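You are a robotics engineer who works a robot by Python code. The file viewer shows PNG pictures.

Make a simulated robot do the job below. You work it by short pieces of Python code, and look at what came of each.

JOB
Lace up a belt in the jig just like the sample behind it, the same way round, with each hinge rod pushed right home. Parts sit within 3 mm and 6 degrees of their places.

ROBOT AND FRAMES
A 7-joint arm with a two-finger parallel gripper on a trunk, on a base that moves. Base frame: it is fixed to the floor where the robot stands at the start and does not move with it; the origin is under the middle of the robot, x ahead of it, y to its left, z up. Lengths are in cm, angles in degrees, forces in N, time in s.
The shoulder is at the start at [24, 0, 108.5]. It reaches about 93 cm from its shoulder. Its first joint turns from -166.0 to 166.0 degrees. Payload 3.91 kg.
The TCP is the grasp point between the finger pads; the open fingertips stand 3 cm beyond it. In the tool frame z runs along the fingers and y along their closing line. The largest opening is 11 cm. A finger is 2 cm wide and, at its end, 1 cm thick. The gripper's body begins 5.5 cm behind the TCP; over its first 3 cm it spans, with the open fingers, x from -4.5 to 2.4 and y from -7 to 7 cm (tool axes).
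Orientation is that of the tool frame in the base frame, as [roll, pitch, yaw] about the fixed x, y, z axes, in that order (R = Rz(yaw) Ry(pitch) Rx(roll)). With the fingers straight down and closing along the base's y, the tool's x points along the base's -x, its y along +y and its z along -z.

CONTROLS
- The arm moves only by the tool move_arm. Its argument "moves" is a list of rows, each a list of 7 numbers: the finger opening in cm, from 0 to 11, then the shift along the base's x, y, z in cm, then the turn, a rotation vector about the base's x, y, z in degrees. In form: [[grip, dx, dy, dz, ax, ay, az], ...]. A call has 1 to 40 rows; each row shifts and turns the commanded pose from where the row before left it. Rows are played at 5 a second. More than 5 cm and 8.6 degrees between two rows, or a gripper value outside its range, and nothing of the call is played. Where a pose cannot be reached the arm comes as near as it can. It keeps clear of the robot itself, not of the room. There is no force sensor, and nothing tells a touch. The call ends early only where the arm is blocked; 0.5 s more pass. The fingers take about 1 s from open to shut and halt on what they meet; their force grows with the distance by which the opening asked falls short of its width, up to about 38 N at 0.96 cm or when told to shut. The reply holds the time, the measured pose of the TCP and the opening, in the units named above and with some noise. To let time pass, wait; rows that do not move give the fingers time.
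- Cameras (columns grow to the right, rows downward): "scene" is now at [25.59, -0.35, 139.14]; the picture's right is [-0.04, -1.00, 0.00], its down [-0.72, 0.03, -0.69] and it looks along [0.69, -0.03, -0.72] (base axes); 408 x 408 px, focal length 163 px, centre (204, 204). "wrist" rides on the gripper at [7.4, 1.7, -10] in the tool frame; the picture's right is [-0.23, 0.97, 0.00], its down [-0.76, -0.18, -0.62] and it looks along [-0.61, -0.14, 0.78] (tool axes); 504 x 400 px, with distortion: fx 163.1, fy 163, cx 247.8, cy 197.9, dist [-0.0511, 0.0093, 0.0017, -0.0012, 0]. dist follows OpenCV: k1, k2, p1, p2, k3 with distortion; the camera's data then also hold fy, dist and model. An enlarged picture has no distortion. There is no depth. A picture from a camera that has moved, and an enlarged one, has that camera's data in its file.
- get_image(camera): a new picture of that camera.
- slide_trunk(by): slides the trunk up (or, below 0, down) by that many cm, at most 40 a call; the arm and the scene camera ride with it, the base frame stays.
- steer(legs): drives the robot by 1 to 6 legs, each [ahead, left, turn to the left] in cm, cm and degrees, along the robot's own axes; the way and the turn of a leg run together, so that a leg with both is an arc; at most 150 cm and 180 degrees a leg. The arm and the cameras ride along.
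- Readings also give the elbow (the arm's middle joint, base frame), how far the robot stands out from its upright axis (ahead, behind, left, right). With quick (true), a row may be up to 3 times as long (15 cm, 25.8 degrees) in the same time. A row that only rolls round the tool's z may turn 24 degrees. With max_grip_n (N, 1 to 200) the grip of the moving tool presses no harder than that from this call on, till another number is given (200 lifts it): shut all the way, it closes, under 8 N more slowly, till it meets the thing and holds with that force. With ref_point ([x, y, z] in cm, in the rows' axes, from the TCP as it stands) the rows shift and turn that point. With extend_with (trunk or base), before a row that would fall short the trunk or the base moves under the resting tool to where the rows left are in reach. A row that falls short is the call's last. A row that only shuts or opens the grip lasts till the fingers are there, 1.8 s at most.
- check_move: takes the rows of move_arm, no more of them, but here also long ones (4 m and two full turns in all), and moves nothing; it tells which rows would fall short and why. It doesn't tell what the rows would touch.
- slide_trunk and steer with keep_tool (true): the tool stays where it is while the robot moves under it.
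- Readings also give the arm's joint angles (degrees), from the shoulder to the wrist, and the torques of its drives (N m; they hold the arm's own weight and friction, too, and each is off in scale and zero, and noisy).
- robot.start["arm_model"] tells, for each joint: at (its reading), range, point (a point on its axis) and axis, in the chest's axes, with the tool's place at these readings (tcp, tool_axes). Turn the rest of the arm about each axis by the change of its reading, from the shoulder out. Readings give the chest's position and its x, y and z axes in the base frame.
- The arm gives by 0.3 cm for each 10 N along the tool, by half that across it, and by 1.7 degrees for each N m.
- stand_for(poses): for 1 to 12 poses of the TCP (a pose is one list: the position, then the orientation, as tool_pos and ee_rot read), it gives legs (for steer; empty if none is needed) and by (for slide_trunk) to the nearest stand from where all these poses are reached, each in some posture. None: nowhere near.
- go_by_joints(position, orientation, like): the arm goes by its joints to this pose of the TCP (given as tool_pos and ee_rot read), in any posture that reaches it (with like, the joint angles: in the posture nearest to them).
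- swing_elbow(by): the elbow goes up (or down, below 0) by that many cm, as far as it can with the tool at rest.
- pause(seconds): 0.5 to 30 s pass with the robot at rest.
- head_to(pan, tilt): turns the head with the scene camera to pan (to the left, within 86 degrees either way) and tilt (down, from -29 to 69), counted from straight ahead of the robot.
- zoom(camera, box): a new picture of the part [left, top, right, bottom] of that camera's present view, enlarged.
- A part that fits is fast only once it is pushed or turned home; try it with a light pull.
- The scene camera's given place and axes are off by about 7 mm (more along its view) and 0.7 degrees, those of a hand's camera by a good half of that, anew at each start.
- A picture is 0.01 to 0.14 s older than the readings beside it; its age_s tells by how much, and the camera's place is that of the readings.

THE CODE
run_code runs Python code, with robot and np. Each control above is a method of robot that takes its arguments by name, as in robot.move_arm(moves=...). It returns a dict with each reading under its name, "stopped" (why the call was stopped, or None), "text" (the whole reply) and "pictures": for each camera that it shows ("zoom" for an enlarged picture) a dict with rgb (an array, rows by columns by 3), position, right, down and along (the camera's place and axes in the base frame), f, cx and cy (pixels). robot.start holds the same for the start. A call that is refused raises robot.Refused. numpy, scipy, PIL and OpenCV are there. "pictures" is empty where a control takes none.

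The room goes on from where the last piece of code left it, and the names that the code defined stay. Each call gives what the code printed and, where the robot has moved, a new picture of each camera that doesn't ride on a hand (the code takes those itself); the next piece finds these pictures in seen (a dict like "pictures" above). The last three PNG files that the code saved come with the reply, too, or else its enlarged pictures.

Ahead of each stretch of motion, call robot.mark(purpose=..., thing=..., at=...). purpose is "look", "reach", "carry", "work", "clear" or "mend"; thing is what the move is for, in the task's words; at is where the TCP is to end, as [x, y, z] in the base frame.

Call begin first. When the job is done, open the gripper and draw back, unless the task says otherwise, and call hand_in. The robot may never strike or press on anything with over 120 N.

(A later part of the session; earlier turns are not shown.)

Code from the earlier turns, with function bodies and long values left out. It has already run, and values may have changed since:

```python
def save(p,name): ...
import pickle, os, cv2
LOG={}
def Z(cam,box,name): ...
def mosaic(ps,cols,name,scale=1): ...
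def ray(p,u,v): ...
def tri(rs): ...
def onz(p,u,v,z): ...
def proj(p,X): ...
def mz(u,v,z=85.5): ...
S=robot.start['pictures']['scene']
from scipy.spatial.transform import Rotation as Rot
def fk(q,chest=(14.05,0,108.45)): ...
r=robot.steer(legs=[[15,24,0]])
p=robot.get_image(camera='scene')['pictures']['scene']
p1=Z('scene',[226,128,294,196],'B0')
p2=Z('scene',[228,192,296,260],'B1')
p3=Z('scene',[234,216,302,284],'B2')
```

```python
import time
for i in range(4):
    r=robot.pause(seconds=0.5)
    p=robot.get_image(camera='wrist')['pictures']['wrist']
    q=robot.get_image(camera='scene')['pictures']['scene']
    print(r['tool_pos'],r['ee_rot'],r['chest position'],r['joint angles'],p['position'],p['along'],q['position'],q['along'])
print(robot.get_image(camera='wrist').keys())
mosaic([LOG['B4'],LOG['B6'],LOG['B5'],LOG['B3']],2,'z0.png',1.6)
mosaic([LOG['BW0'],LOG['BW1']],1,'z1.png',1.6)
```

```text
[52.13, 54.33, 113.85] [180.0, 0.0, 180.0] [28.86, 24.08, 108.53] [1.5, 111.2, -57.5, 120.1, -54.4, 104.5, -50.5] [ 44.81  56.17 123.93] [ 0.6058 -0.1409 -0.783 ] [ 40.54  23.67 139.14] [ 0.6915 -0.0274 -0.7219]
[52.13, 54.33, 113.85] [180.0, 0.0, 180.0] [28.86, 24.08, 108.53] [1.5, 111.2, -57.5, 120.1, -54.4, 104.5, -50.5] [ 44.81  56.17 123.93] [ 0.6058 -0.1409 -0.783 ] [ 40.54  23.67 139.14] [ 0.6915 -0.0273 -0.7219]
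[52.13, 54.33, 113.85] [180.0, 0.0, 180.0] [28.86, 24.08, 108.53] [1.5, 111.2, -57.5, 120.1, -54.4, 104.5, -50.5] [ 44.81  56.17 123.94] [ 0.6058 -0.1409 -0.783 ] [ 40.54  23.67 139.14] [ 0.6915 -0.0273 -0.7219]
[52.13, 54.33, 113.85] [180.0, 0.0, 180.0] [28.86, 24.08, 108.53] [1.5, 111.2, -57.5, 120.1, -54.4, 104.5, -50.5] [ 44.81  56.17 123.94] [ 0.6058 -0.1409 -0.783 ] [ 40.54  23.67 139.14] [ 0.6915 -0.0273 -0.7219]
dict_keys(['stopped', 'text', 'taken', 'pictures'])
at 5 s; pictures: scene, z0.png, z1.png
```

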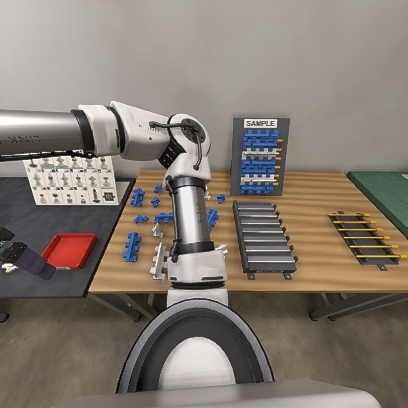

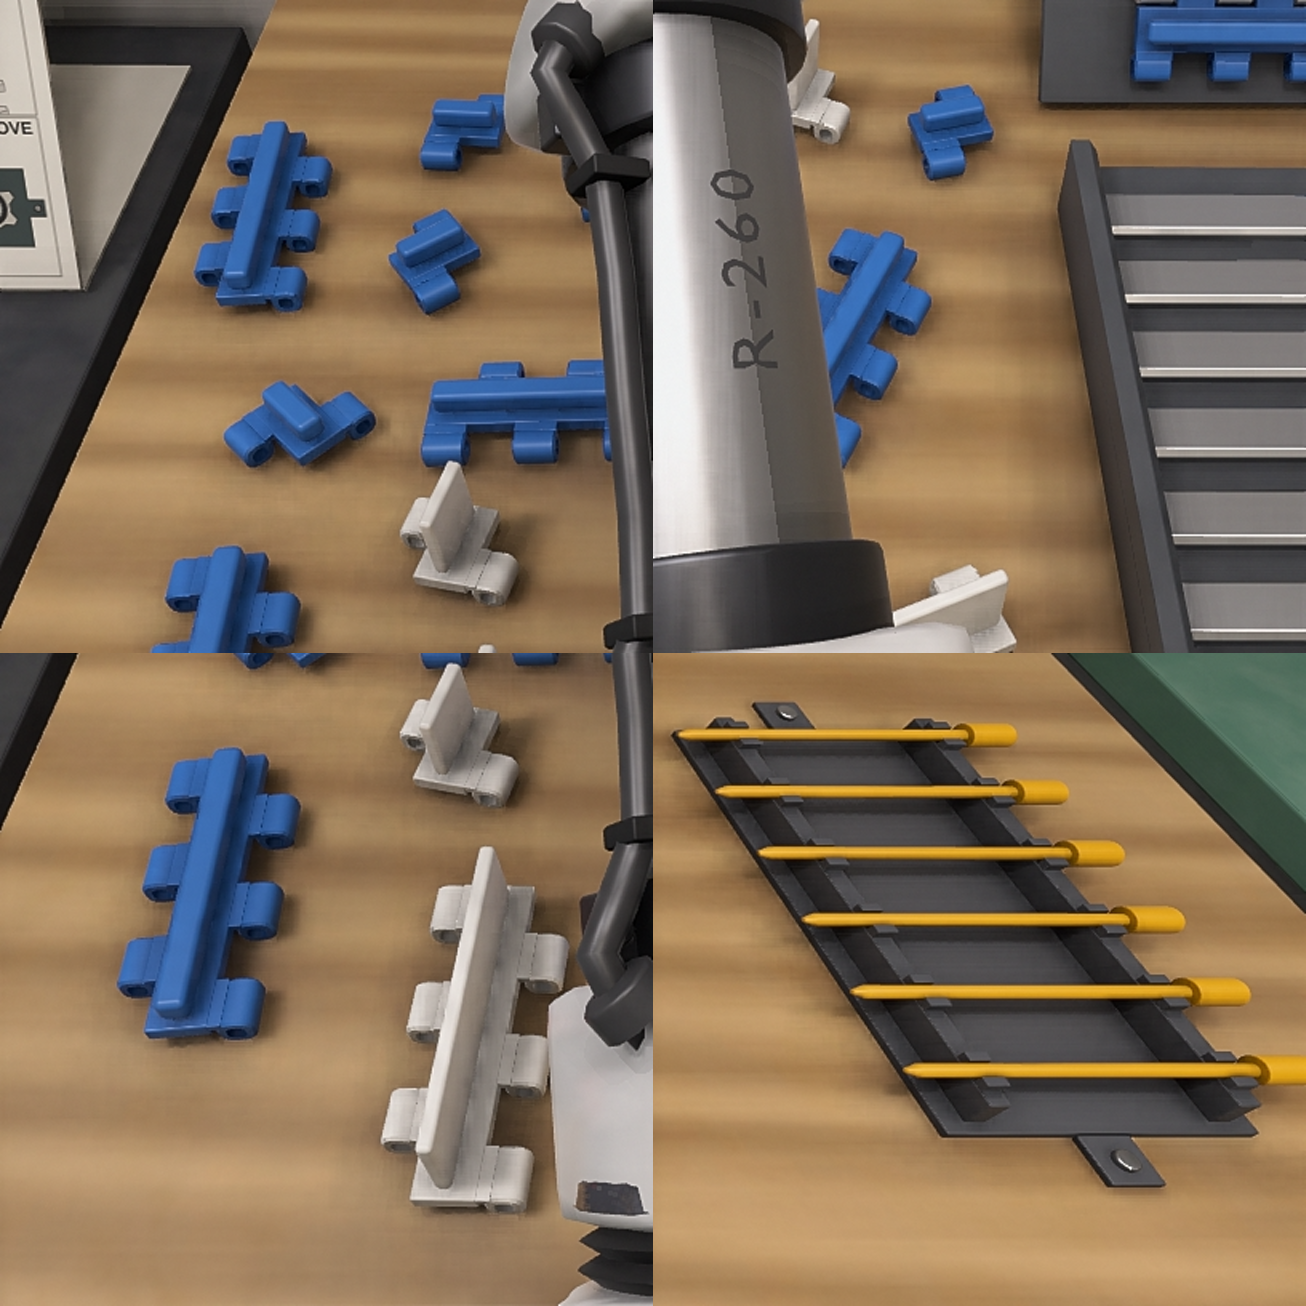

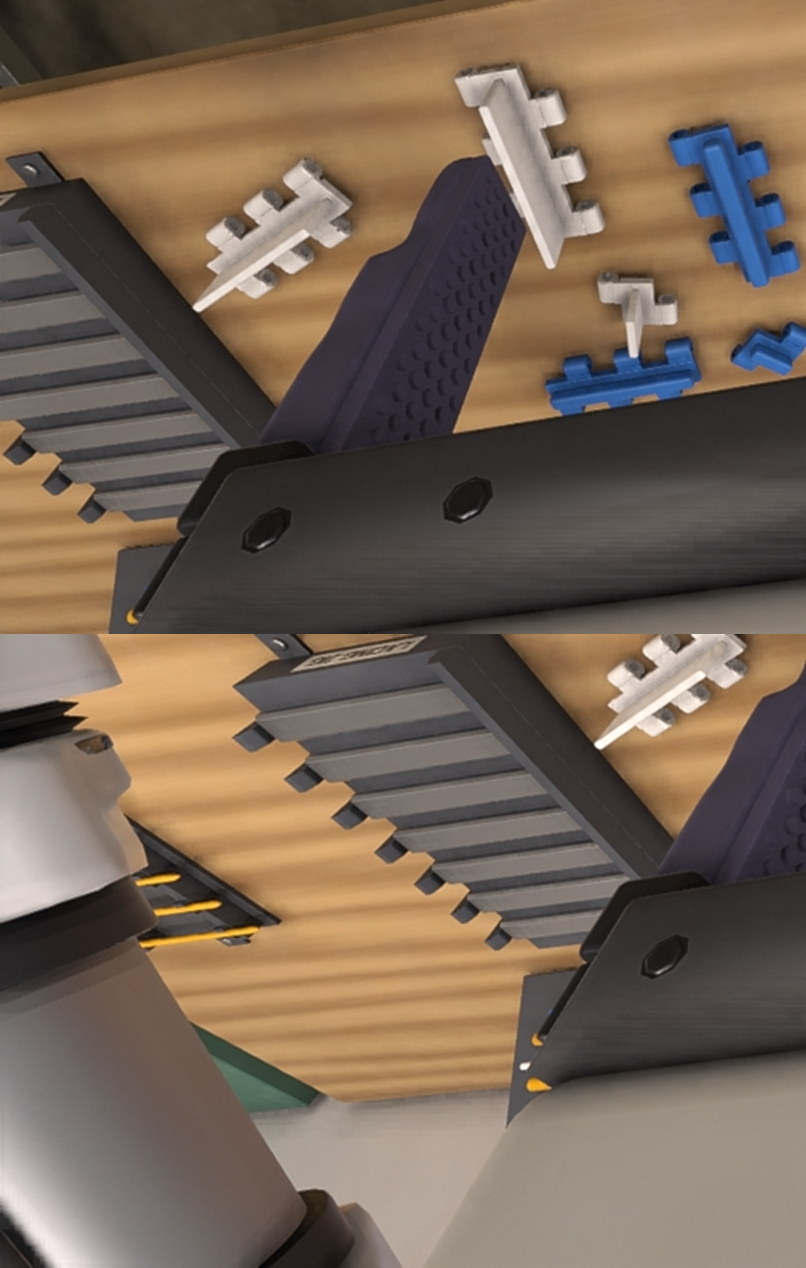

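```python
old={k:LOG[k] for k in ['B1','B2']}
for n,b in dict(B0=[226,128,294,196],B1=[228,192,296,260],B2=[234,216,302,284],B3=[325,205,405,285],B4=[110,175,178,243],B5=[110,222,178,290],B6=[190,185,258,253],B7=[70,250,138,318]).items(): Z('scene',b,n)
Z('wrist',[100,150,260,270],'BW0');Z('wrist',[20,190,180,310],'BW1');
for k in old:
    print(cv2.phaseCorrelate(np.float32(old[k]['rgb'].mean(2)),np.float32(LOG[k]['rgb'].mean(2))), proj(LOG[k],[75,0,87])-proj(old[k],[75,0,87]))
prs=[('B2',1136,709,631,671),('B2',1165,776,634,712),('B1',858,220,572,86),('B1',874,260,573,112),('B2',1127,965,599,843),('B2',1066,1024,590,898),('B1',764,190,534,76),('B2',971,1080,501,929),('B2',1044,1140,546,969),('B2',1092,840,594,761)]
for k,u,v,a,b in prs:
    x,e=tri([ray(old[k],u/3,v/3),ray(LOG['A6'],a/2.5,b/2.5)]);print(x.round(2),np.round(e,3))
Z('wrist',[160,165,230,235],'F0');Z('wrist',[300,140,370,210],'F1')
mosaic([LOG['F0'],LOG['F1']],2,'z0.png',1.6)
print(LOG['F0']['rgb'].shape,LOG['F0']['f'],LOG['B1']['f'],LOG['B1']['cx'],LOG['B1']['cy'])
```

```text
((1.2848757112425062, 0.4108134505821681), 0.9293524414423562) [1.39040247 0.41120077]
((1.3251286496193586, 0.45713358291308737), 0.9334304788148615) [1.39040247 0.41120077]
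[65.18 -9.23 86.66] [0.015 0.015]
[63.82 -9.14 86.71] [0.029 0.029]
[ 89.08 -10.    87.09] [0.076 0.076]
[87.69 -9.89 87.14] [0.069 0.069]
[61.13 -8.07 84.71] [0.038 0.038]
[61.11 -8.   82.02] [0.003 0.003]
[91.83 -9.07 85.35] [0.061 0.061]
[59.96 -5.49 82.54] [0.021 0.021]
[58.96 -6.62 82.15] [0.03 0.03]
[63.28 -8.12 85.28] [0.009 0.009]
(396, 504, 3) 907.4 980.6 -144.0 72.0
at 5 s; pictures: z0.png
```

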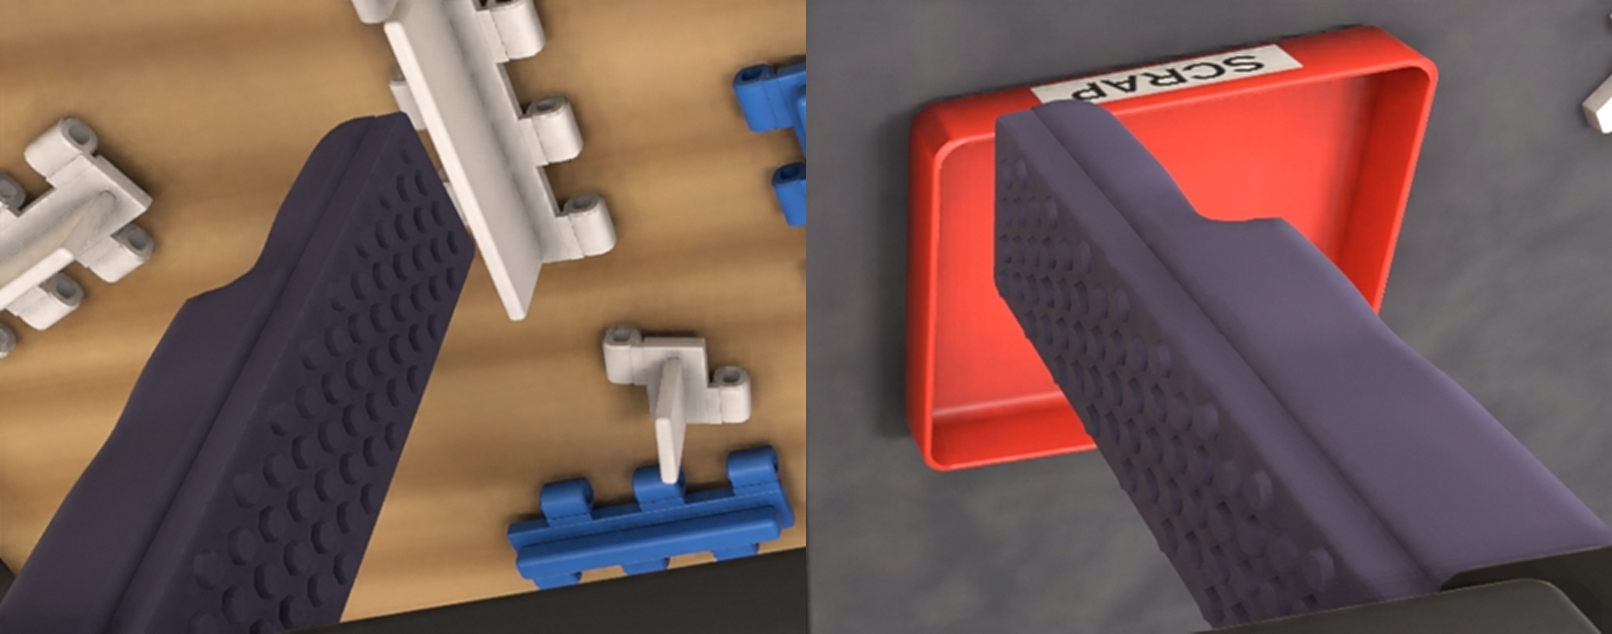

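```python
from scipy.optimize import least_squares
from scipy.spatial import ConvexHull
from scipy.ndimage import map_coordinates, gaussian_filter
for k in LOG: LOG[k]['cam']='wrist' if (k[0] in 'WF' or k.startswith('BW')) else 'scene'
for k in old: old[k]['cam']='scene'; LOG['o'+k]=old[k]
def Z(cam,box,name):
    r=robot.zoom(camera=cam,box=[int(round(b)) for b in box])
    p=dict(r['pictures']['zoom']); p['cam']=cam; LOG[name]=p
    return p
def camRt(p,P):
    R=np.stack([p['right'],p['down'],p['along']],1).astype(float)
    U,_,Vt=np.linalg.svd(R);R=U@Vt
    c=p['cam'][0]
    dt=np.array([P[c+'t'+a] for a in 'xyz']);dr=np.radians([P[c+'r'+a] for a in 'xyz'])
    return R@Rot.from_rotvec(dr).as_matrix(), np.array(p['position'],float)+R@dt
def prj(p,P,X):
    R,t=camRt(p,P); Y=(np.asarray(X,float)-t)@R
    return np.stack([p['cx']+p['f']*Y[...,0]/Y[...,2],p['cy']+p['f']*Y[...,1]/Y[...,2]],-1)
def cray(p,P,u,v):
    R,t=camRt(p,P); d=R@np.array([(u-p['cx'])/p['f'],(v-p['cy'])/p['f'],1]); return t,d/np.linalg.norm(d)
def conz(p,P,u,v,z):
    o,d=cray(p,P,u,v); return o+d*(z-o[2])/d[2]
def Rz(a):
    a=np.radians(a);return np.array([[np.cos(a),-np.sin(a),0],[np.sin(a),np.cos(a),0],[0,0,1]])
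P={c+k+a:0. for c in 'sw' for k in 'tr' for a in 'xyz'}
P.update(jx=77,jy=-1.5,jz=84.8,ja=-2.3,pitch=4.,jL=15.3,jW=7.,jH=2.7,wt=1.2,wh=2.,pa=.7,pt=1.2,ph=2.,tz=82.)
def J(P,v): return np.asarray(v,float)@Rz(P['ja']).T+[P['jx'],P['jy'],P['jz']]
obs=[]
def add(img,s,u,v,f,off=(0,0)): obs.append((img,(u-off[0])/s,(v-off[1])/s,f))
p1f=lambda P:[-3*P['pitch']+P['pa'],-P['jW']-P['pt'],P['ph']]
p1n=lambda P:[-3*P['pitch']-P['pa'],-P['jW']-P['pt'],P['ph']]
p7f=lambda P:[3*P['pitch']+P['pa'],-P['jW']-P['pt'],P['ph']]
p7n=lambda P:[3*P['pitch']-P['pa'],-P['jW']-P['pt'],P['ph']]
frt=lambda P:[-P['jL'],-P['jW'],0]; frb=lambda P:[-P['jL'],-P['jW'],-P['jH']]; brt=lambda P:[P['jL'],-P['jW'],0]
flb=lambda P:[-P['jL'],P['jW']+P['wt'],-P['jH']]; flt=lambda P:[-P['jL'],P['jW']+P['wt'],P['wh']]; blt=lambda P:[P['jL'],P['jW']+P['wt'],P['wh']];blb=lambda P:[P['jL'],P['jW']+P['wt'],-P['jH']]
wib=lambda P:[-P['jL'],P['jW'],0]
for (k,u,v,a,b),f in zip(prs,[p1f,p1n,p7f,p7n,frt,frb,brt]):
    add('o'+k,3,u,v,f);add('A6',2.5,a,b,f)
add('oB2',3,166,1024,flb);add('oB2',3,215,930,flt);add('oB2',3,268,967,wib);add('oB1',3,100,137,blt);add('oB1',3,76,262,blb)
add('BW1',1.6,233,687,frt,(0,634));add('BW1',1.6,441,648,flt,(0,634));add('BW0',1.6,82,179,flb);add('BW0',1.6,29,206,flt)
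free=[[('A4',113/2,370/2),('W0',886/2,143/2)],
[('A2',312/1.5,(1022-612)/1.5),('W0',501/2,313/2),('B5',424/1.6,(1152-653)/1.6),('F0',393/1.6,24/1.6)],
[('A2',436/1.5,(793-612)/1.5),('B5',485/1.6,(849-653)/1.6),('F0',517/1.6,316/1.6)],
[('A3',(1018-612)/1.5,(812-612)/1.5),('W0',128/2,489/2),('B6',(1003-653)/1.6,573/1.6),('BW0',196/1.6,309/1.6)],
[('A2',447/1.5,(646-612)/1.5),('B5',454/1.6,(665-653)/1.6),('F0',670/1.6,479/1.6)],
[('A5',104/2.5,270/2.5),('B3',(677-653)/1.6,(734-653)/1.6),('BW1',260/1.6,(930-634)/1.6)],
]
def solve(P,names,res,prior={},loss='linear',fs=1.,verbose=True):
    def f(x):
        Q=dict(P);Q.update(zip(names,x))
        return np.concatenate([res(Q)]+[[(Q[k]-m)/s] for k,(m,s) in prior.items() if k in names])
    s=least_squares(f,[P[k] for k in names],loss=loss,f_scale=fs,x_scale='jac',max_nfev=30)
    Q=dict(P);Q.update(zip(names,map(float,s.x)))
    if verbose:
        sd=np.sqrt(np.diag(np.linalg.pinv(s.jac.T@s.jac)))
        print('rms',np.sqrt(np.mean(s.fun**2)).round(2),' '.join(f'{k}={Q[k]:.3f}({e:.3f})' for k,e in zip(names,sd)))
    return Q
CAMN=[c+k+a for c in 'sw' for k in 'tr' for a in 'xyz']
CP={n:(0,(0.5 if n[0]=='s' else 0.3)) for n in CAMN}
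def res(Q):
    r=[prj(LOG[i],Q,J(Q,f(Q)))-[u,v] for i,u,v,f in obs]
    for tr in free:
        X,_=tri([cray(LOG[i],Q,u,v) for i,u,v in tr]); r+=[prj(LOG[i],Q,X)-[u,v] for i,u,v in tr]
    return np.concatenate(r)
P=solve(P,CAMN+'jx jy jz ja pitch jL jW jH wt wh pa pt ph'.split(),res,CP)
print(res(P).round(1))
for tr in free: print(tri([cray(LOG[i],P,u,v) for i,u,v in tr])[0].round(2))
```

```text
rms 1.08 stx=-0.181(0.277) sty=0.308(0.293) stz=0.512(0.280) srx=-0.574(0.166) sry=0.676(0.133) srz=0.026(0.080) wtx=-0.074(0.260) wty=0.104(0.262) wtz=-0.187(0.260) wrx=0.441(0.214) wry=-0.111(0.188) wrz=0.208(0.088) jx=76.339(0.318) jy=-1.258(0.321) jz=84.081(0.312) ja=-2.476(0.095) pitch=4.019(0.014) jL=15.541(0.045) jW=7.983(0.033) jH=2.781(0.072) wt=1.324(0.066) wh=1.545(0.088) pa=0.666(0.028) pt=1.016(0.041) ph=1.849(0.065)
[-0.2  0.2  0.  -0.3 -0.5  0.2  0.5 -0.3 -0.3 -0.5 -0.   0.4 -0.  -0.5
  0.6  0.4  0.1  0.5 -0.1 -0.5  0.1 -0.3  0.2  0.3 -1.  -0.7 -0.2 -0.1
  1.   0.3 -0.7  1.6  0.   0.4 -0.1  2.5  0.3 -0.8 -1.6 -2.8  0.6  4.9
 -0.8 -2.7  2.1  4.8  0.   0.1  0.   0.1 -0.1  1.1  0.   0.  -0.3 -2.3
 -0.9 -1.1 -0.3 -0.6  0.5 -0.1  0.1 -0.8 -0.4 -0.2  0.   0.8  1.1  0.1
  0.5 -1.1  0.7 -0.  -0.7  0.5 -0.1  0.5 -0.2 -0.5  0.1 -1.2 -0.1 -1. ]
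[57.65 59.15 81.75]
[60.46 38.03 86.45]
[71.36 37.47 86.46]
[69.64 13.92 86.09]
[79.93 39.95 86.42]
[ 83.83 -33.32  83.36]
at 5 s; pictures: none, as the robot has not moved
```

```python
def crop(n,x0,y0,w,h,s):
    return cv2.resize(LOG[n]['rgb'][y0:y0+h,x0:x0+w],None,fx=s,fy=s,interpolation=cv2.INTER_CUBIC)
def gam(i,g=0.6): return (255*(i/255.)**g).astype(np.uint8)
Z('wrist',[50,185,130,249],'BW2')
mosaic([gam(crop('B2',40,230,100,130,5)),gam(crop('B2',300,220,100,130,5))],2,'z0.png')
mosaic([gam(LOG['BW2']['rgb'])],1,'z1.png',2.4)
mosaic([crop('B5',60,50,140,200,5),crop('B5',230,110,140,250,5)],2,'z2.png')
```

```text
at 5 s; pictures: z0.png, z1.png, z2.png
```

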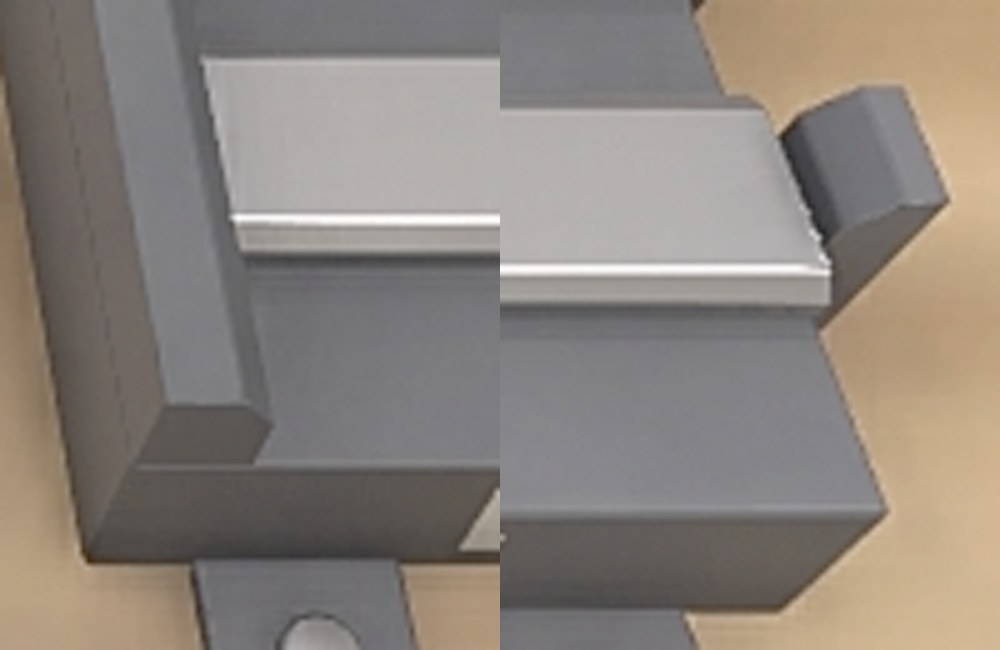

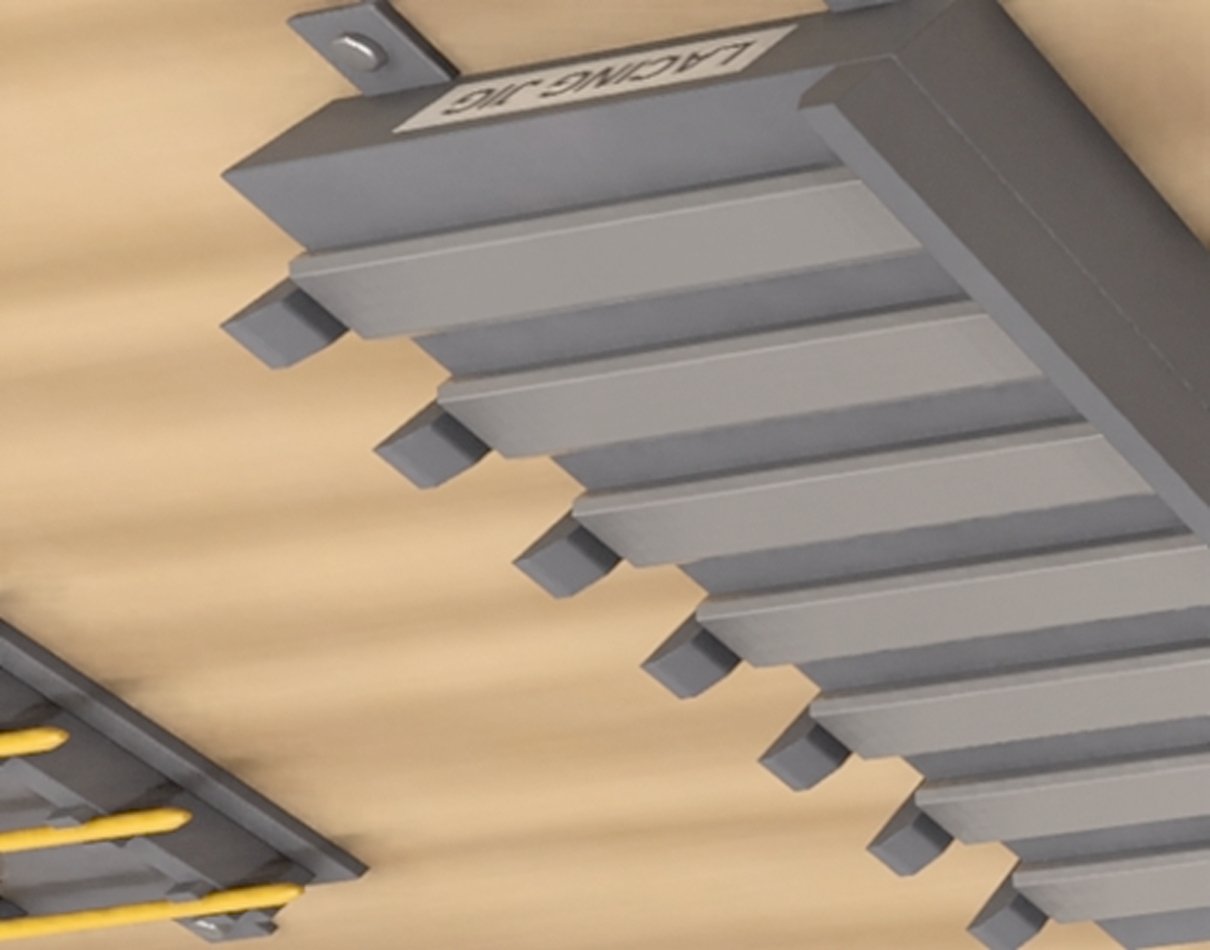

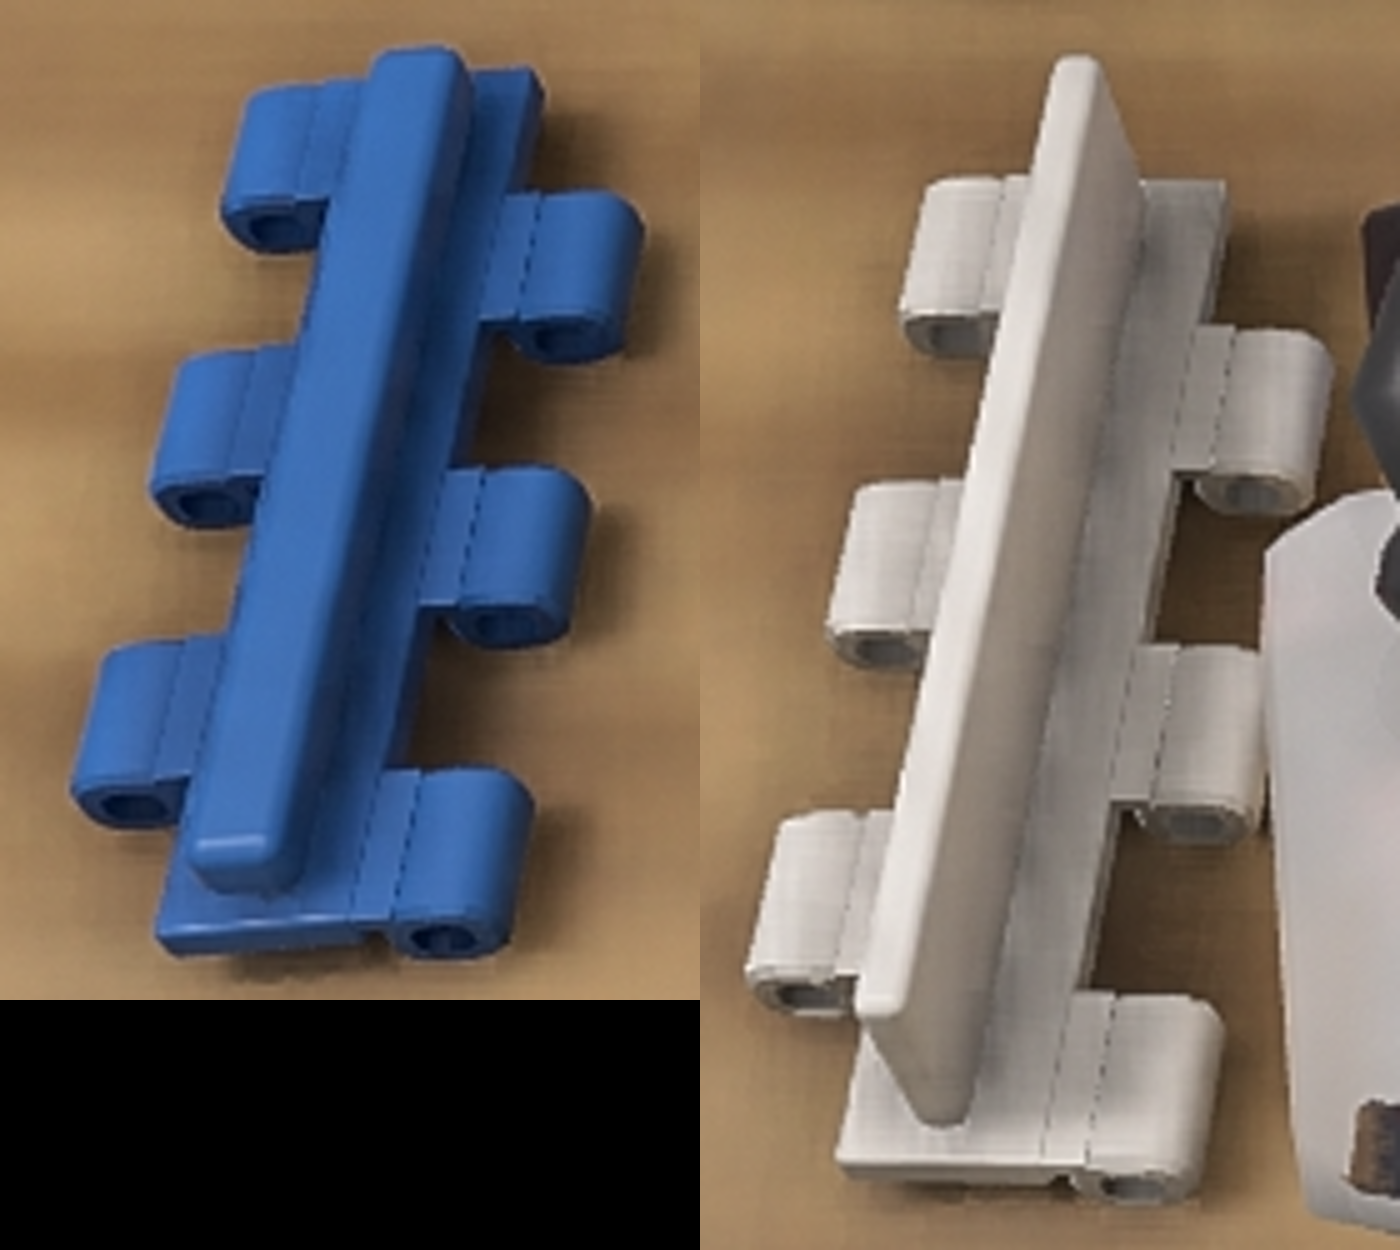

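```python
import itertools
SG=np.array(list(itertools.product([-1,1],repeat=3)),float)
def box(x0,x1,y0,y1,z0,z1): return np.array(list(itertools.product([x0,x1],[y0,y1],[z0,z1])),float)
_o=[]
for el,ns in ((0,4),(30,4),(60,3),(90,1)):
    for az in np.linspace(0,90,ns): _o.append([np.cos(np.radians(el))*np.cos(np.radians(az)),np.cos(np.radians(el))*np.sin(np.radians(az)),np.sin(np.radians(el))])
_o=np.array(_o)
def rbox(x0,x1,y0,y1,z0,z1,r):
    c=np.array([x0+x1,y0+y1,z0+z1])/2;h=np.array([x1-x0,y1-y0,z1-z0])/2-r
    return (c+SG[:,None,:]*(h+r*_o[None])).reshape(-1,3)
def prism_y(xz,y0,y1): xz=np.asarray(xz,float); return np.concatenate([np.c_[xz[:,0],np.full(len(xz),y),xz[:,1]] for y in (y0,y1)])
def prism_x(yz,x0,x1): yz=np.asarray(yz,float); return np.concatenate([np.c_[np.full(len(yz),x),yz] for x in (x0,x1)])
_a=np.radians(np.arange(0,360,15)+7.5)
def circ(cx,cz,r,e=2.):
    c,s=np.cos(_a),np.sin(_a); k=(abs(c)**e+abs(s)**e)**(-1/e)/np.cos(np.radians(5))
    return np.c_[cx+r*k*c,cz+r*k*s]
def mod_shape(n,white):
    def f(P):
        U=P['U'];L=U*n/2;out=[]
        out.append(box(-P['dw'],P['dw'],-L+P['dg'],L-P['dg'],P['d0'],P['d1']))
        if white: out.append(rbox(-P['fw'],P['fw'],-L+P['fg'],L-P['fg'],P['d1']-.3,P['fz'],P['fr']))
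        else: out.append(rbox(-P['rw'],P['rw'],-L+P['rg'],L-P['rg'],P['d1']-.3,P['rz'],P['rr']))
        for s in (-1,1):
            for i in range(n):
                yc=-s*(L-U/4-U*i)
                out.append(prism_y(circ(s*P['kx'],P['kr'],P['kr'],P['ke']),yc-P['kw'],yc+P['kw']))
                out.append(box(s*(P['dw']-.1),s*(P['kx']-.1),yc-P['kw'],yc+P['kw'],P['b0'],P['d1']))
        return out
    return f
def jig_shape(P):
    W=P['jW'];Wl=P['jWl'];out=[box(-P['jL'],P['jL'],-W,Wl+P['wt'],-P['jH'],0)]
    out.append(prism_x([(Wl,0),(Wl+P['wt'],0),(Wl+P['wt'],P['wh']),(Wl+P['wc'],P['wh']),(Wl,P['wh']-P['wd'])],-P['jL'],P['jL']))
    for k in range(-3,4):
        x=k*P['pitch'];a=P['ra'];h=P['rh'];c=P['rc'];d=P['rd']
        out.append(prism_y([(x-a,0),(x+a,0),(x+a,h-d),(x+a-c,h),(x-a+c,h),(x-a,h-d)],-W,Wl))
        out.append(prism_x([(-W,-P['jH']),(-W-P['pt'],-P['jH']),(-W-P['pt'],P['ph']),(-W-P['pc'],P['ph']),(-W,P['ph']-P['pd'])],x-P['pa'],x+P['pa']))
    return out
SH={'LB':mod_shape(3,0),'SB':mod_shape(1,0),'LW':mod_shape(3,1),'SW':mod_shape(1,1),'jig':jig_shape}
P.update(U=4.,dw=1.15,dg=.12,d0=.6,d1=1.45,fw=.27,fg=.4,fz=4.9,fr=.12,rw=.5,rg=.4,rz=2.5,rr=.2,kx=2.,kr=.75,ke=2.3,kw=.88,b0=.9,
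  jWl=8.,wt=1.3,wh=1.8,wc=.4,wd=.5,ra=1.2,rh=.6,rc=.15,rd=.15,pc=.5,pd=.5,tz=81.4)
_topo={}
def topo(V):
    key=np.round(V-V[0],3).tobytes()
    if key not in _topo:
        h=ConvexHull(V-V[0]);E=[]
        for f,(s,nb) in enumerate(zip(h.simplices,h.neighbors)):
            for k in range(3):
                g=nb[k]
                if g>f and h.equations[f,:3]@h.equations[g,:3]<0.9999: E.append([s[(k+1)%3],s[(k+2)%3],f,g])
        _topo[key]=(h.equations,np.array(E),np.unique(np.round(h.equations,5),axis=0))
    eq,E,pl=_topo[key];eq=eq.copy();pl=pl.copy();eq[:,3]-=eq[:,:3]@V[0];pl[:,3]-=pl[:,:3]@V[0]
    return eq,E,pl
def hits(pls,o,X,tmax,eps=0.0):
    # does the segment o -> o+tmax*(X-o) pass through any convex piece
    D=X-o;hit=np.zeros(len(X),bool)
    for pl in pls:
        a=pl[:,:3]@o+pl[:,3]+eps;b=D@pl[:,:3].T
        with np.errstate(divide='ignore',invalid='ignore'): t=-a/b
        t0=np.where(b<0,t,-np.inf).max(1);t1=np.where(b>0,t,np.inf).min(1)
        hit|=(np.maximum(t0,0)<np.minimum(t1,tmax))
    return hit
POSE={}; KIND={}
def flatpose(n): return lambda P,p:(Rz(P[n+'a']),np.array([P[n+'x'],P[n+'y'],P['tz']]))
POSE['jig']=lambda P,p:(Rz(P['ja']),np.array([P['jx'],P['jy'],P['jz']])); KIND['jig']='jig'
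def samples(img,name,P,occ=(),outer=False,step=4.,crease=True):
    p=LOG[img];Rc,tc=camRt(p,P);R,t=POSE[name](P,p);o=(tc-t)@R
    Vs=SH[KIND[name]](P);T=[topo(V) for V in Vs];V=np.concatenate(Vs);off=np.cumsum([0]+[len(v) for v in Vs])
    Y=(V@R.T+t-tc)@Rc; uv=prj(p,P,V@R.T+t);H,W=p['rgb'].shape[:2]
    A=[];B=[];Tt=[];N=[];SIL=[]
    for k,(eq,E,pl) in enumerate(T):
        fr=(eq[:,:3]@o+eq[:,3])>0;sil=fr[E[:,2]]!=fr[E[:,3]]
        cr=fr[E[:,2]]&fr[E[:,3]]&((eq[E[:,2],:3]*eq[E[:,3],:3]).sum(1)<0.82)&crease&(not outer)
        cen=uv[off[k]:off[k+1]].mean(0)
        for e,s in zip(E[sil|cr],sil[sil|cr]):
            a,b=e[0]+off[k],e[1]+off[k]
            if min(Y[a,2],Y[b,2])<0.5: continue
            d=uv[b]-uv[a];l=np.hypot(*d)
            m=min(int(l/step+((a*0.618+b*.414)%1)),400)
            if m==0: continue
            n=np.array([d[1],-d[0]])/l
            if n@(uv[a]-cen)<0:n=-n
            for tt in (np.arange(m)+.5)/m: A.append(a);B.append(b);Tt.append(tt);N.append(n);SIL.append(s)
    if not A: return None
    A,B,Tt,N,SIL=map(np.array,(A,B,Tt,N,SIL));X=V[A]*(1-Tt[:,None])+V[B]*Tt[:,None];Xw=X@R.T+t;u=prj(p,P,Xw)
    ok=(u[:,0]>5)&(u[:,0]<W-5)&(u[:,1]>5)&(u[:,1]<H-5)
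    if not ok.any(): return None
    A,B,Tt,N,SIL,X,Xw,u=[q[ok] for q in (A,B,Tt,N,SIL,X,Xw,u)]
    pls=[q[2] for q in T];dist=np.linalg.norm(X-o,axis=1)
    ok=~hits(pls,o,X,1-0.03/dist,0.004)
    nw=(N[:,:1]*Rc[:,0]+N[:,1:]*Rc[:,1]);Xo=X+0.04*nw@R
    out=~hits(pls,o,Xo,3.)
    if outer: ok&=out
    else: ok&=~(SIL&hits(pls,o,Xo,1+0.02/dist)&~hits(pls,o,Xo,1-0.15/dist)&(KIND[name]!='jig'))
    for m in occ:
        if m==name: continue
        R2,t2=POSE[m](P,p);pl2=[topo(v)[2] for v in SH[KIND[m]](P)]
        ok&=~hits(pl2,(tc-t2)@R2,(Xw-t2)@R2,1-0.05/dist,-0.03 if KIND[m]!='jig' else 0.01)
    if 'mask' in p: ok&=p['mask'][u[:,1].astype(int),u[:,0].astype(int)]
    if not ok.any(): return None
    return dict(img=img,name=name,A=A[ok],B=B[ok],t=Tt[ok],N=N[ok],u=u[ok],out=out[ok],sil=SIL[ok])
def profile(img,u,N,R):
    im=LOG[img]['rgb'].astype(np.float32);s=np.arange(-R-2,R+2.01,.5);Tg=np.c_[-N[:,1],N[:,0]]
    pr=0
    for k in (-1.,0,1.):
        q=u[:,None,:]+N[:,None,:]*s[None,:,None]+k*Tg[:,None,:]-PO
        pr=pr+cv2.remap(im,q[...,0].astype(np.float32),q[...,1].astype(np.float32),cv2.INTER_LINEAR,borderMode=cv2.BORDER_REPLICATE)/3
    return s,pr
PO=0.5
def measure(S,R,mode):
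    s,pr=profile(S['img'],S['u'],S['N'],R);pr=gaussian_filter(pr,(0,1.2,0))
    g=pr[:,2:]-pr[:,:-2];s=s[1:-1]
    if mode=='blue': G=g[...,0]-g[...,2];th=9
    elif mode=='white': G=(g[...,0]-g[...,2])*1.0-0.25*g[...,2];th=6
    elif mode=='yellow': G=-(g[...,0]+g[...,1])/2+g[...,2];th=6
    else: G=np.sqrt((g**2).mean(-1))*(120/(pr[:,1:-1].mean(-1)+40));th=4
    sc=G*np.exp(-.5*(s/(R*.7))**2);sc[:,[0,-1]]=-1
    pk=np.zeros_like(G,bool);pk[:,1:-1]=(G[:,1:-1]>=G[:,2:])&(G[:,1:-1]>=G[:,:-2]);sc=np.where(pk,sc,-1)
    i=sc.argmax(1).clip(1,len(s)-2);r=np.arange(len(i));a,b,c=G[r,i-1],G[r,i],G[r,i+1]
    d=s[i]+.5*np.clip(.5*(a-c)/np.minimum(a-2*b+c,-1e-6),-1,1)
    ok=(b>th)&(abs(d)<=R)&(sc[r,i]>0)
    S=dict(S);S['d']=d;S['q']=S['u']+S['N']*d[:,None];S['w']=np.clip(b/(3*th),0,1)
    for k in ('A','B','t','N','u','out','sil','d','q','w'): S[k]=S[k][ok]
    return S
def eres(Q,MS):
    vc={};r=[]
    for S in MS:
        k=KIND[S['name']]
        if k not in vc: vc[k]=np.concatenate(SH[k](Q))
        V=vc[k];p=LOG[S['img']];R,t=POSE[S['name']](Q,p)
        X=(V[S['A']]*(1-S['t'][:,None])+V[S['B']]*S['t'][:,None])@R.T+t
        r.append(((prj(p,Q,X)-S['q'])*S['N']).sum(1)*S['w']*S.get('wt',1.))
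    return np.concatenate(r)
def fit(P,items,names,Rs,prior={},extra=None,verbose=True):
    for it,R in enumerate(Rs):
        MS=[]
        for img,name,mode,occ in items:
            S=samples(img,name,P,occ,outer=mode in('blue','white','yellow'))
            if S is not None:
                S=measure(S,R*LOG[img].get('rs',1),mode)
                if len(S['d']): MS.append(S)
        rf=(lambda Q:eres(Q,MS)) if extra is None else (lambda Q:np.r_[eres(Q,MS),extra(Q)])
        P=gn(P,names,rf,prior,max(.5,R/5),verbose and it==len(Rs)-1)
    return P,MS
def gn(P,names,rf,prior,c,verbose,its=3):
    x=np.array([P[k] for k in names],float);mk=lambda x:{**P,**dict(zip(names,map(float,x)))}
    pw=np.array([1/prior[k][1]**2 if k in prior else 1e-3 for k in names]);pm=np.array([prior[k][0] if k in prior else P[k] for k in names])
    r=rf(mk(x));Jm=np.stack([(rf(mk(x+1e-3*np.eye(len(x))[i]))-r)/1e-3 for i in range(len(x))],1)
    for _ in range(2):
        dx=np.zeros(len(x))
        for _ in range(8):
            rr=r+Jm@dx;w=1/(1+(rr/c)**2)
            Hs=(Jm*w[:,None]).T@Jm+np.diag(pw);dx=-np.linalg.solve(Hs,(Jm*w[:,None]).T@r+pw*(x-pm))
        x=x+dx;r=rf(mk(x))
    if verbose:
        sd=np.sqrt(np.diag(np.linalg.inv(Hs)))
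        print(f'n={len(r)} med={np.median(abs(r)):.2f}',' '.join(f'{k}={v:.3f}({e:.3f})' for k,v,e in zip(names,x,sd)))
    return mk(x)
def overlay(img,names,P,s=2.5,occ=(),g=1.,col=(255,0,0)):
    im=cv2.resize(gam(LOG[img]['rgb'],g),None,fx=s,fy=s,interpolation=cv2.INTER_CUBIC)
    for n in names:
        S=samples(img,n,P,occ,step=2.5)
        if S is None: continue
        for u in S['u']: cv2.circle(im,(int(round((u[0]*s-.5)*4)),int(round((u[1]*s-.5)*4))),3,col,-1,cv2.LINE_AA,2)
    return im
# rough places of modules from rib ends in the first pictures
def mzz(u,v,z):
    k=(1 if u>=612 else 0)+(2 if v>=612 else 0); return conz(LOG[f'A{k}'],P,(u%612)/1.5,(v%612)/1.5,z)
ends=dict(LB1=((308,345),(376,217)),SB1=((533,201),(587,201)),LB2=((663,245),(872,216)),SB2=((470,320),(530,296)),SB3=((340,470),(314,437)),LB3=((465,440),(705,433)),LB4=((885,540),(1012,412)),LB5=((133,926),(240,726)),SB4=((607,830),(676,832)),SW1=((958,234),(987,206)),SW2=((407,542),(447,494)),LW1=((312,1022),(436,793)),LW2=((736,897),(1018,812)))
for n,(a,b) in ends.items():
    z=P['tz']+(P['fz'] if n[1]=='W' else P['rz']);a=mzz(*a,z);b=mzz(*b,z);c=(a+b)/2;d=a-b
    P[n+'x'],P[n+'y'],P[n+'a']=c[0],c[1],(np.degrees(np.arctan2(-d[0],d[1]))+90)%180-90
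    POSE[n]=flatpose(n);KIND[n]=n[:2];print(n,c.round(1),round(P[n+'a'],1),np.linalg.norm(d).round(2))
a=conz(LOG['B6'],P,(923-653)/1.6,110/1.6,83.9);b=conz(LOG['B6'],P,(982-653)/1.6,100/1.6,83.9);n='SB5';c=(a+b)/2;d=a-b
P[n+'x'],P[n+'y'],P[n+'a']=c[0],c[1],(np.degrees(np.arctan2(-d[0],d[1]))+90)%180-90;POSE[n]=flatpose(n);KIND[n]='SB';print(c,P[n+'a'])
MODS=list(ends)+['SB5']
mosaic([overlay(i,MODS+['jig'],P,1.7) for i in ['B4','B5','B2','B6']],2,'z0.png')
```

```text
LB1 [99.1 53.  83.9] -86.2 10.98
SB1 [105.7  43.8  83.9] -2.2 2.98
LB2 [102.5  31.6  83.9] 11.8 10.99
SB2 [96.2 44.  83.9] 37.7 3.07
SB3 [85.5 48.5 83.9] -47.9 3.17
LB3 [86.2 36.7 83.9] 0.2 11.25
LB4 [82.9 18.9 83.9] 61.0 9.62
LB5 [72.4 49.  83.9] -87.5 10.79
SB4 [71.1 30.  83.9] -4.6 2.9
SW1 [99.6 19.8 86.3] 64.2 2.71
SW2 [78.5 40.4 86.3] 76.8 2.97
LW1 [66.  37.9 86.3] 86.8 10.84
LW2 [67.5 19.  86.3] 20.2 11.03
[96.95056903 12.39388368 83.9       ] 11.175801570232878
at 5 s; pictures: z0.png
```

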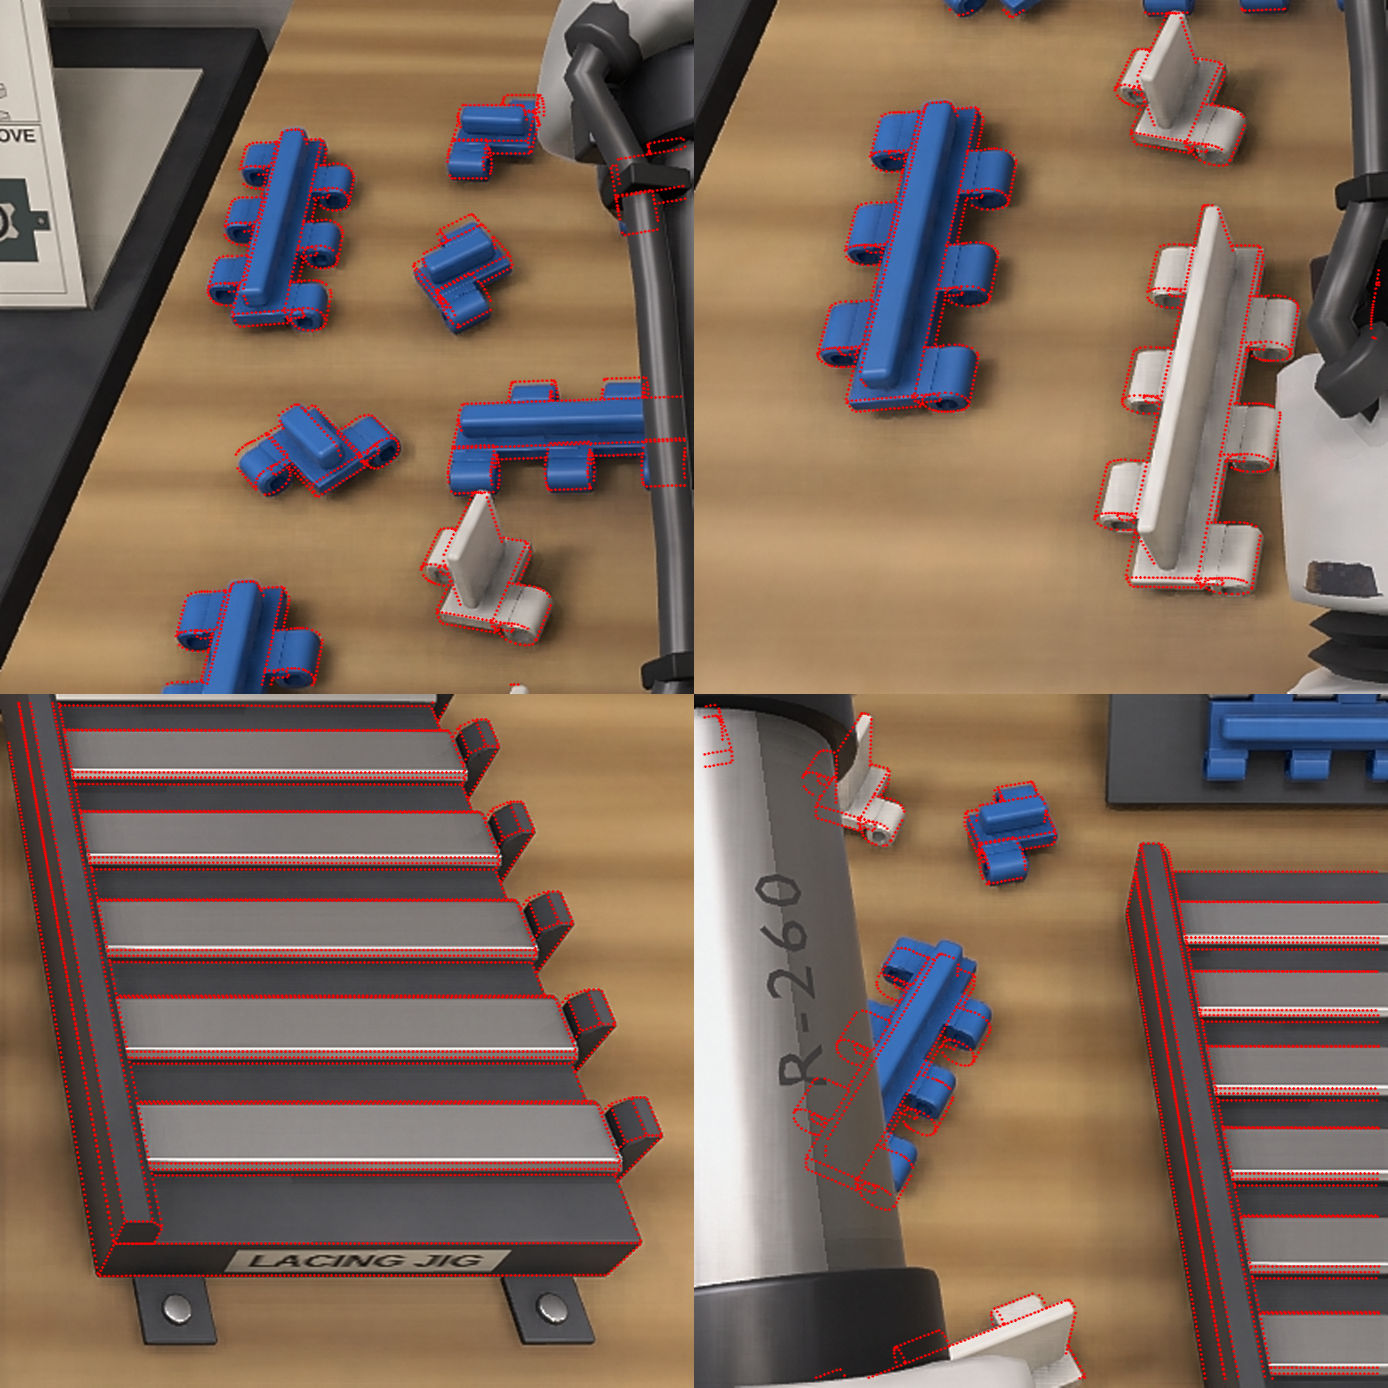

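```python
def setmask(n,polys,s=1.):
    m=np.ones(LOG[n]['rgb'].shape[:2],np.uint8)
    for pl in polys: cv2.fillPoly(m,[np.round(np.array(pl)/s).astype(np.int32)],0)
    LOG[n]['mask']=m>0
setmask('A6',[[(0,0),(490,0),(400,110),(400,220),(375,240),(470,940),(530,960),(530,1020),(0,1020)]],2.5)
setmask('B6',[[(0,0),(175,0),(175,80),(222,570),(260,580),(260,650),(400,694),(0,694)]],1.7)
setmask('B4',[[(530,0),(694,0),(694,694),(630,694),(615,220),(530,150)]],1.7)
setmask('B5',[[(575,350),(694,100),(694,694),(590,694)]],1.7)
setmask('A1',[[(330,0),(612,0),(612,612),(480,612),(440,425),(385,405),(390,280),(420,220)]],1.5)
setmask('BW0',[[(440,145),(500,145),(535,230),(460,440),(806,365),(806,634),(100,634),(180,480),(215,440),(255,435),(360,250)]],1.6)
setmask('BW1',[[(0,0),(130,0),(130,170),(170,300),(380,634),(0,634)],[(806,40),(650,230),(610,240),(520,400),(500,634),(806,634)]],1.6)
setmask('W0',[[(0,250),(25,250),(25,360),(90,495),(740,385),(600,180),(600,50),(1008,50),(1008,792),(0,792)]],2)
P['LB4x']+=0.9;P['LB4y']-=.45
items=[]
vis={'A0':'LB1 SB1 SB2 SB3 LB3','A1':'LB2 LB3 LB4 SW1','A2':'LB5 LW1 SW2 SB3','A3':'SB4 LW2 LB4','B4':'LB1 SB1 SB2 SB3 LB3 SW2','B5':'LB5 LW1 SW2','B6':'SB5 LB4 SW1','W0':'LW1 LW2 SB4 LB5','BW0':'LW1 LW2 LB5 SW2 LB3 SB3'}
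for i,ns in vis.items():
    for n in ns.split(): items.append((i,n,'blue' if n[1]=='B' else 'white',[m for m in ns.split() if m!=n]))
pose_names=lambda ms:[m+k for m in ms for k in 'xya']
t0=time.time()
P,MS=fit(P,items,pose_names(MODS),[8,4])
items+=[(i,'jig','any',[]) for i in ['A6','B1','B2','BW0','BW1']]
MD='dw dg d0 d1 fw fg fz rw rg rz kx kr ke kw'.split(); JD='jL jW jWl jH wt wh wc wd ra rh pa pt ph pc pd'.split()
P['pitch']=4.;P['jWl']=P['jW']
PR=dict(CP);PR.update({k:(P[k],.2) for k in MD+JD+['rc','rd','b0','rr','fr']});PR['jWl']=(8.05,.001)
ex=lambda Q:np.array([(Q['jz']-Q['jH']-Q['tz'])/.01])
P,MS=fit(P,items,CAMN+['jx','jy','jz','ja','tz','pitch']+MD+JD+pose_names(MODS),[4,3,2],PR,ex)
print(time.time()-t0)
mosaic([overlay(i,MODS+['jig'],P,1.7) for i in ['B5','B2','BW0','BW1']],2,'z0.png')
```

```text
n=3043 med=0.60 LB1x=99.092(0.015) LB1y=53.067(0.013) LB1a=-87.182(0.162) SB1x=105.579(0.027) SB1y=43.655(0.027) SB1a=-5.072(0.910) LB2x=102.527(0.022) LB2y=31.748(0.016) LB2a=10.789(0.290) SB2x=95.860(0.024) SB2y=43.979(0.019) SB2a=35.631(0.580) SB3x=85.443(0.014) SB3y=48.419(0.013) SB3a=-46.079(0.432) LB3x=86.082(0.012) LB3y=36.688(0.010) LB3a=0.040(0.180) LB4x=83.697(0.011) LB4y=18.743(0.009) LB4a=61.562(0.149) LB5x=72.463(0.007) LB5y=49.048(0.008) LB5a=-87.255(0.112) SB4x=70.969(0.021) SB4y=29.987(0.020) SB4a=-9.534(0.654) SW1x=99.562(0.036) SW1y=19.759(0.019) SW1a=65.495(0.846) SW2x=78.565(0.012) SW2y=40.284(0.010) SW2a=76.000(0.367) LW1x=65.949(0.007) LW1y=37.748(0.007) LW1a=86.792(0.093) LW2x=67.609(0.009) LW2y=19.134(0.008) LW2a=20.309(0.135) SB5x=96.871(0.032) SB5y=12.319(0.023) SB5a=13.108(0.945)
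n=10436 med=0.21 stx=-0.177(0.259) sty=-0.069(0.259) stz=0.513(0.259) srx=-0.685(0.027) sry=0.930(0.017) srz=-0.032(0.011) wtx=-0.089(0.257) wty=-0.034(0.257) wtz=-0.173(0.257) wrx=0.088(0.042) wry=-0.341(0.043) wrz=0.314(0.014) jx=76.321(0.261) jy=-1.531(0.262) jz=84.857(0.259) ja=-2.537(0.014) tz=81.589(0.259) pitch=4.006(0.002) dw=1.107(0.006) dg=0.114(0.007) d0=0.666(0.014) d1=1.341(0.014) fw=0.281(0.011) fg=0.394(0.014) fz=4.907(0.020) rw=0.559(0.014) rg=0.418(0.013) rz=2.513(0.017) kx=2.011(0.008) kr=0.667(0.008) ke=2.764(0.123) kw=0.871(0.005) jL=15.459(0.011) jW=8.076(0.030) jWl=8.050(0.001) jH=3.260(0.021) wt=1.309(0.030) wh=1.427(0.021) wc=0.424(0.030) wd=0.621(0.099) ra=1.209(0.002) rh=0.201(0.006) pa=0.675(0.006) pt=0.915(0.009) ph=1.441(0.013) pc=0.449(0.014) pd=0.727(0.049) LB1x=99.161(0.260) LB1y=52.574(0.260) LB1a=-87.488(0.128) SB1x=105.530(0.261) SB1y=43.192(0.261) SB1a=-5.785(0.781) LB2x=102.450(0.262) LB2y=31.223(0.261) LB2a=10.526(0.258) SB2x=95.929(0.261) SB2y=43.500(0.260) SB2a=35.855(0.499) SB3x=85.556(0.260) SB3y=47.978(0.260) SB3a=-45.455(0.342) LB3x=86.154(0.260) LB3y=36.306(0.260) LB3a=-0.079(0.148) LB4x=83.815(0.260) LB4y=18.360(0.260) LB4a=61.618(0.130) LB5x=72.636(0.259) LB5y=48.691(0.259) LB5a=-87.440(0.087) SB4x=71.032(0.260) SB4y=29.630(0.260) SB4a=-9.353(0.633) SW1x=99.644(0.262) SW1y=19.335(0.261) SW1a=66.369(0.668) SW2x=78.744(0.259) SW2y=39.956(0.260) SW2a=76.222(0.302) LW1x=66.158(0.259) LW1y=37.454(0.259) LW1a=86.641(0.078) LW2x=67.698(0.259) LW2y=18.798(0.260) LW2a=20.217(0.127) SB5x=97.013(0.262) SB5y=11.940(0.262) SB5a=12.735(0.640)
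10.550444841384888
at 5 s; pictures: z0.png
```

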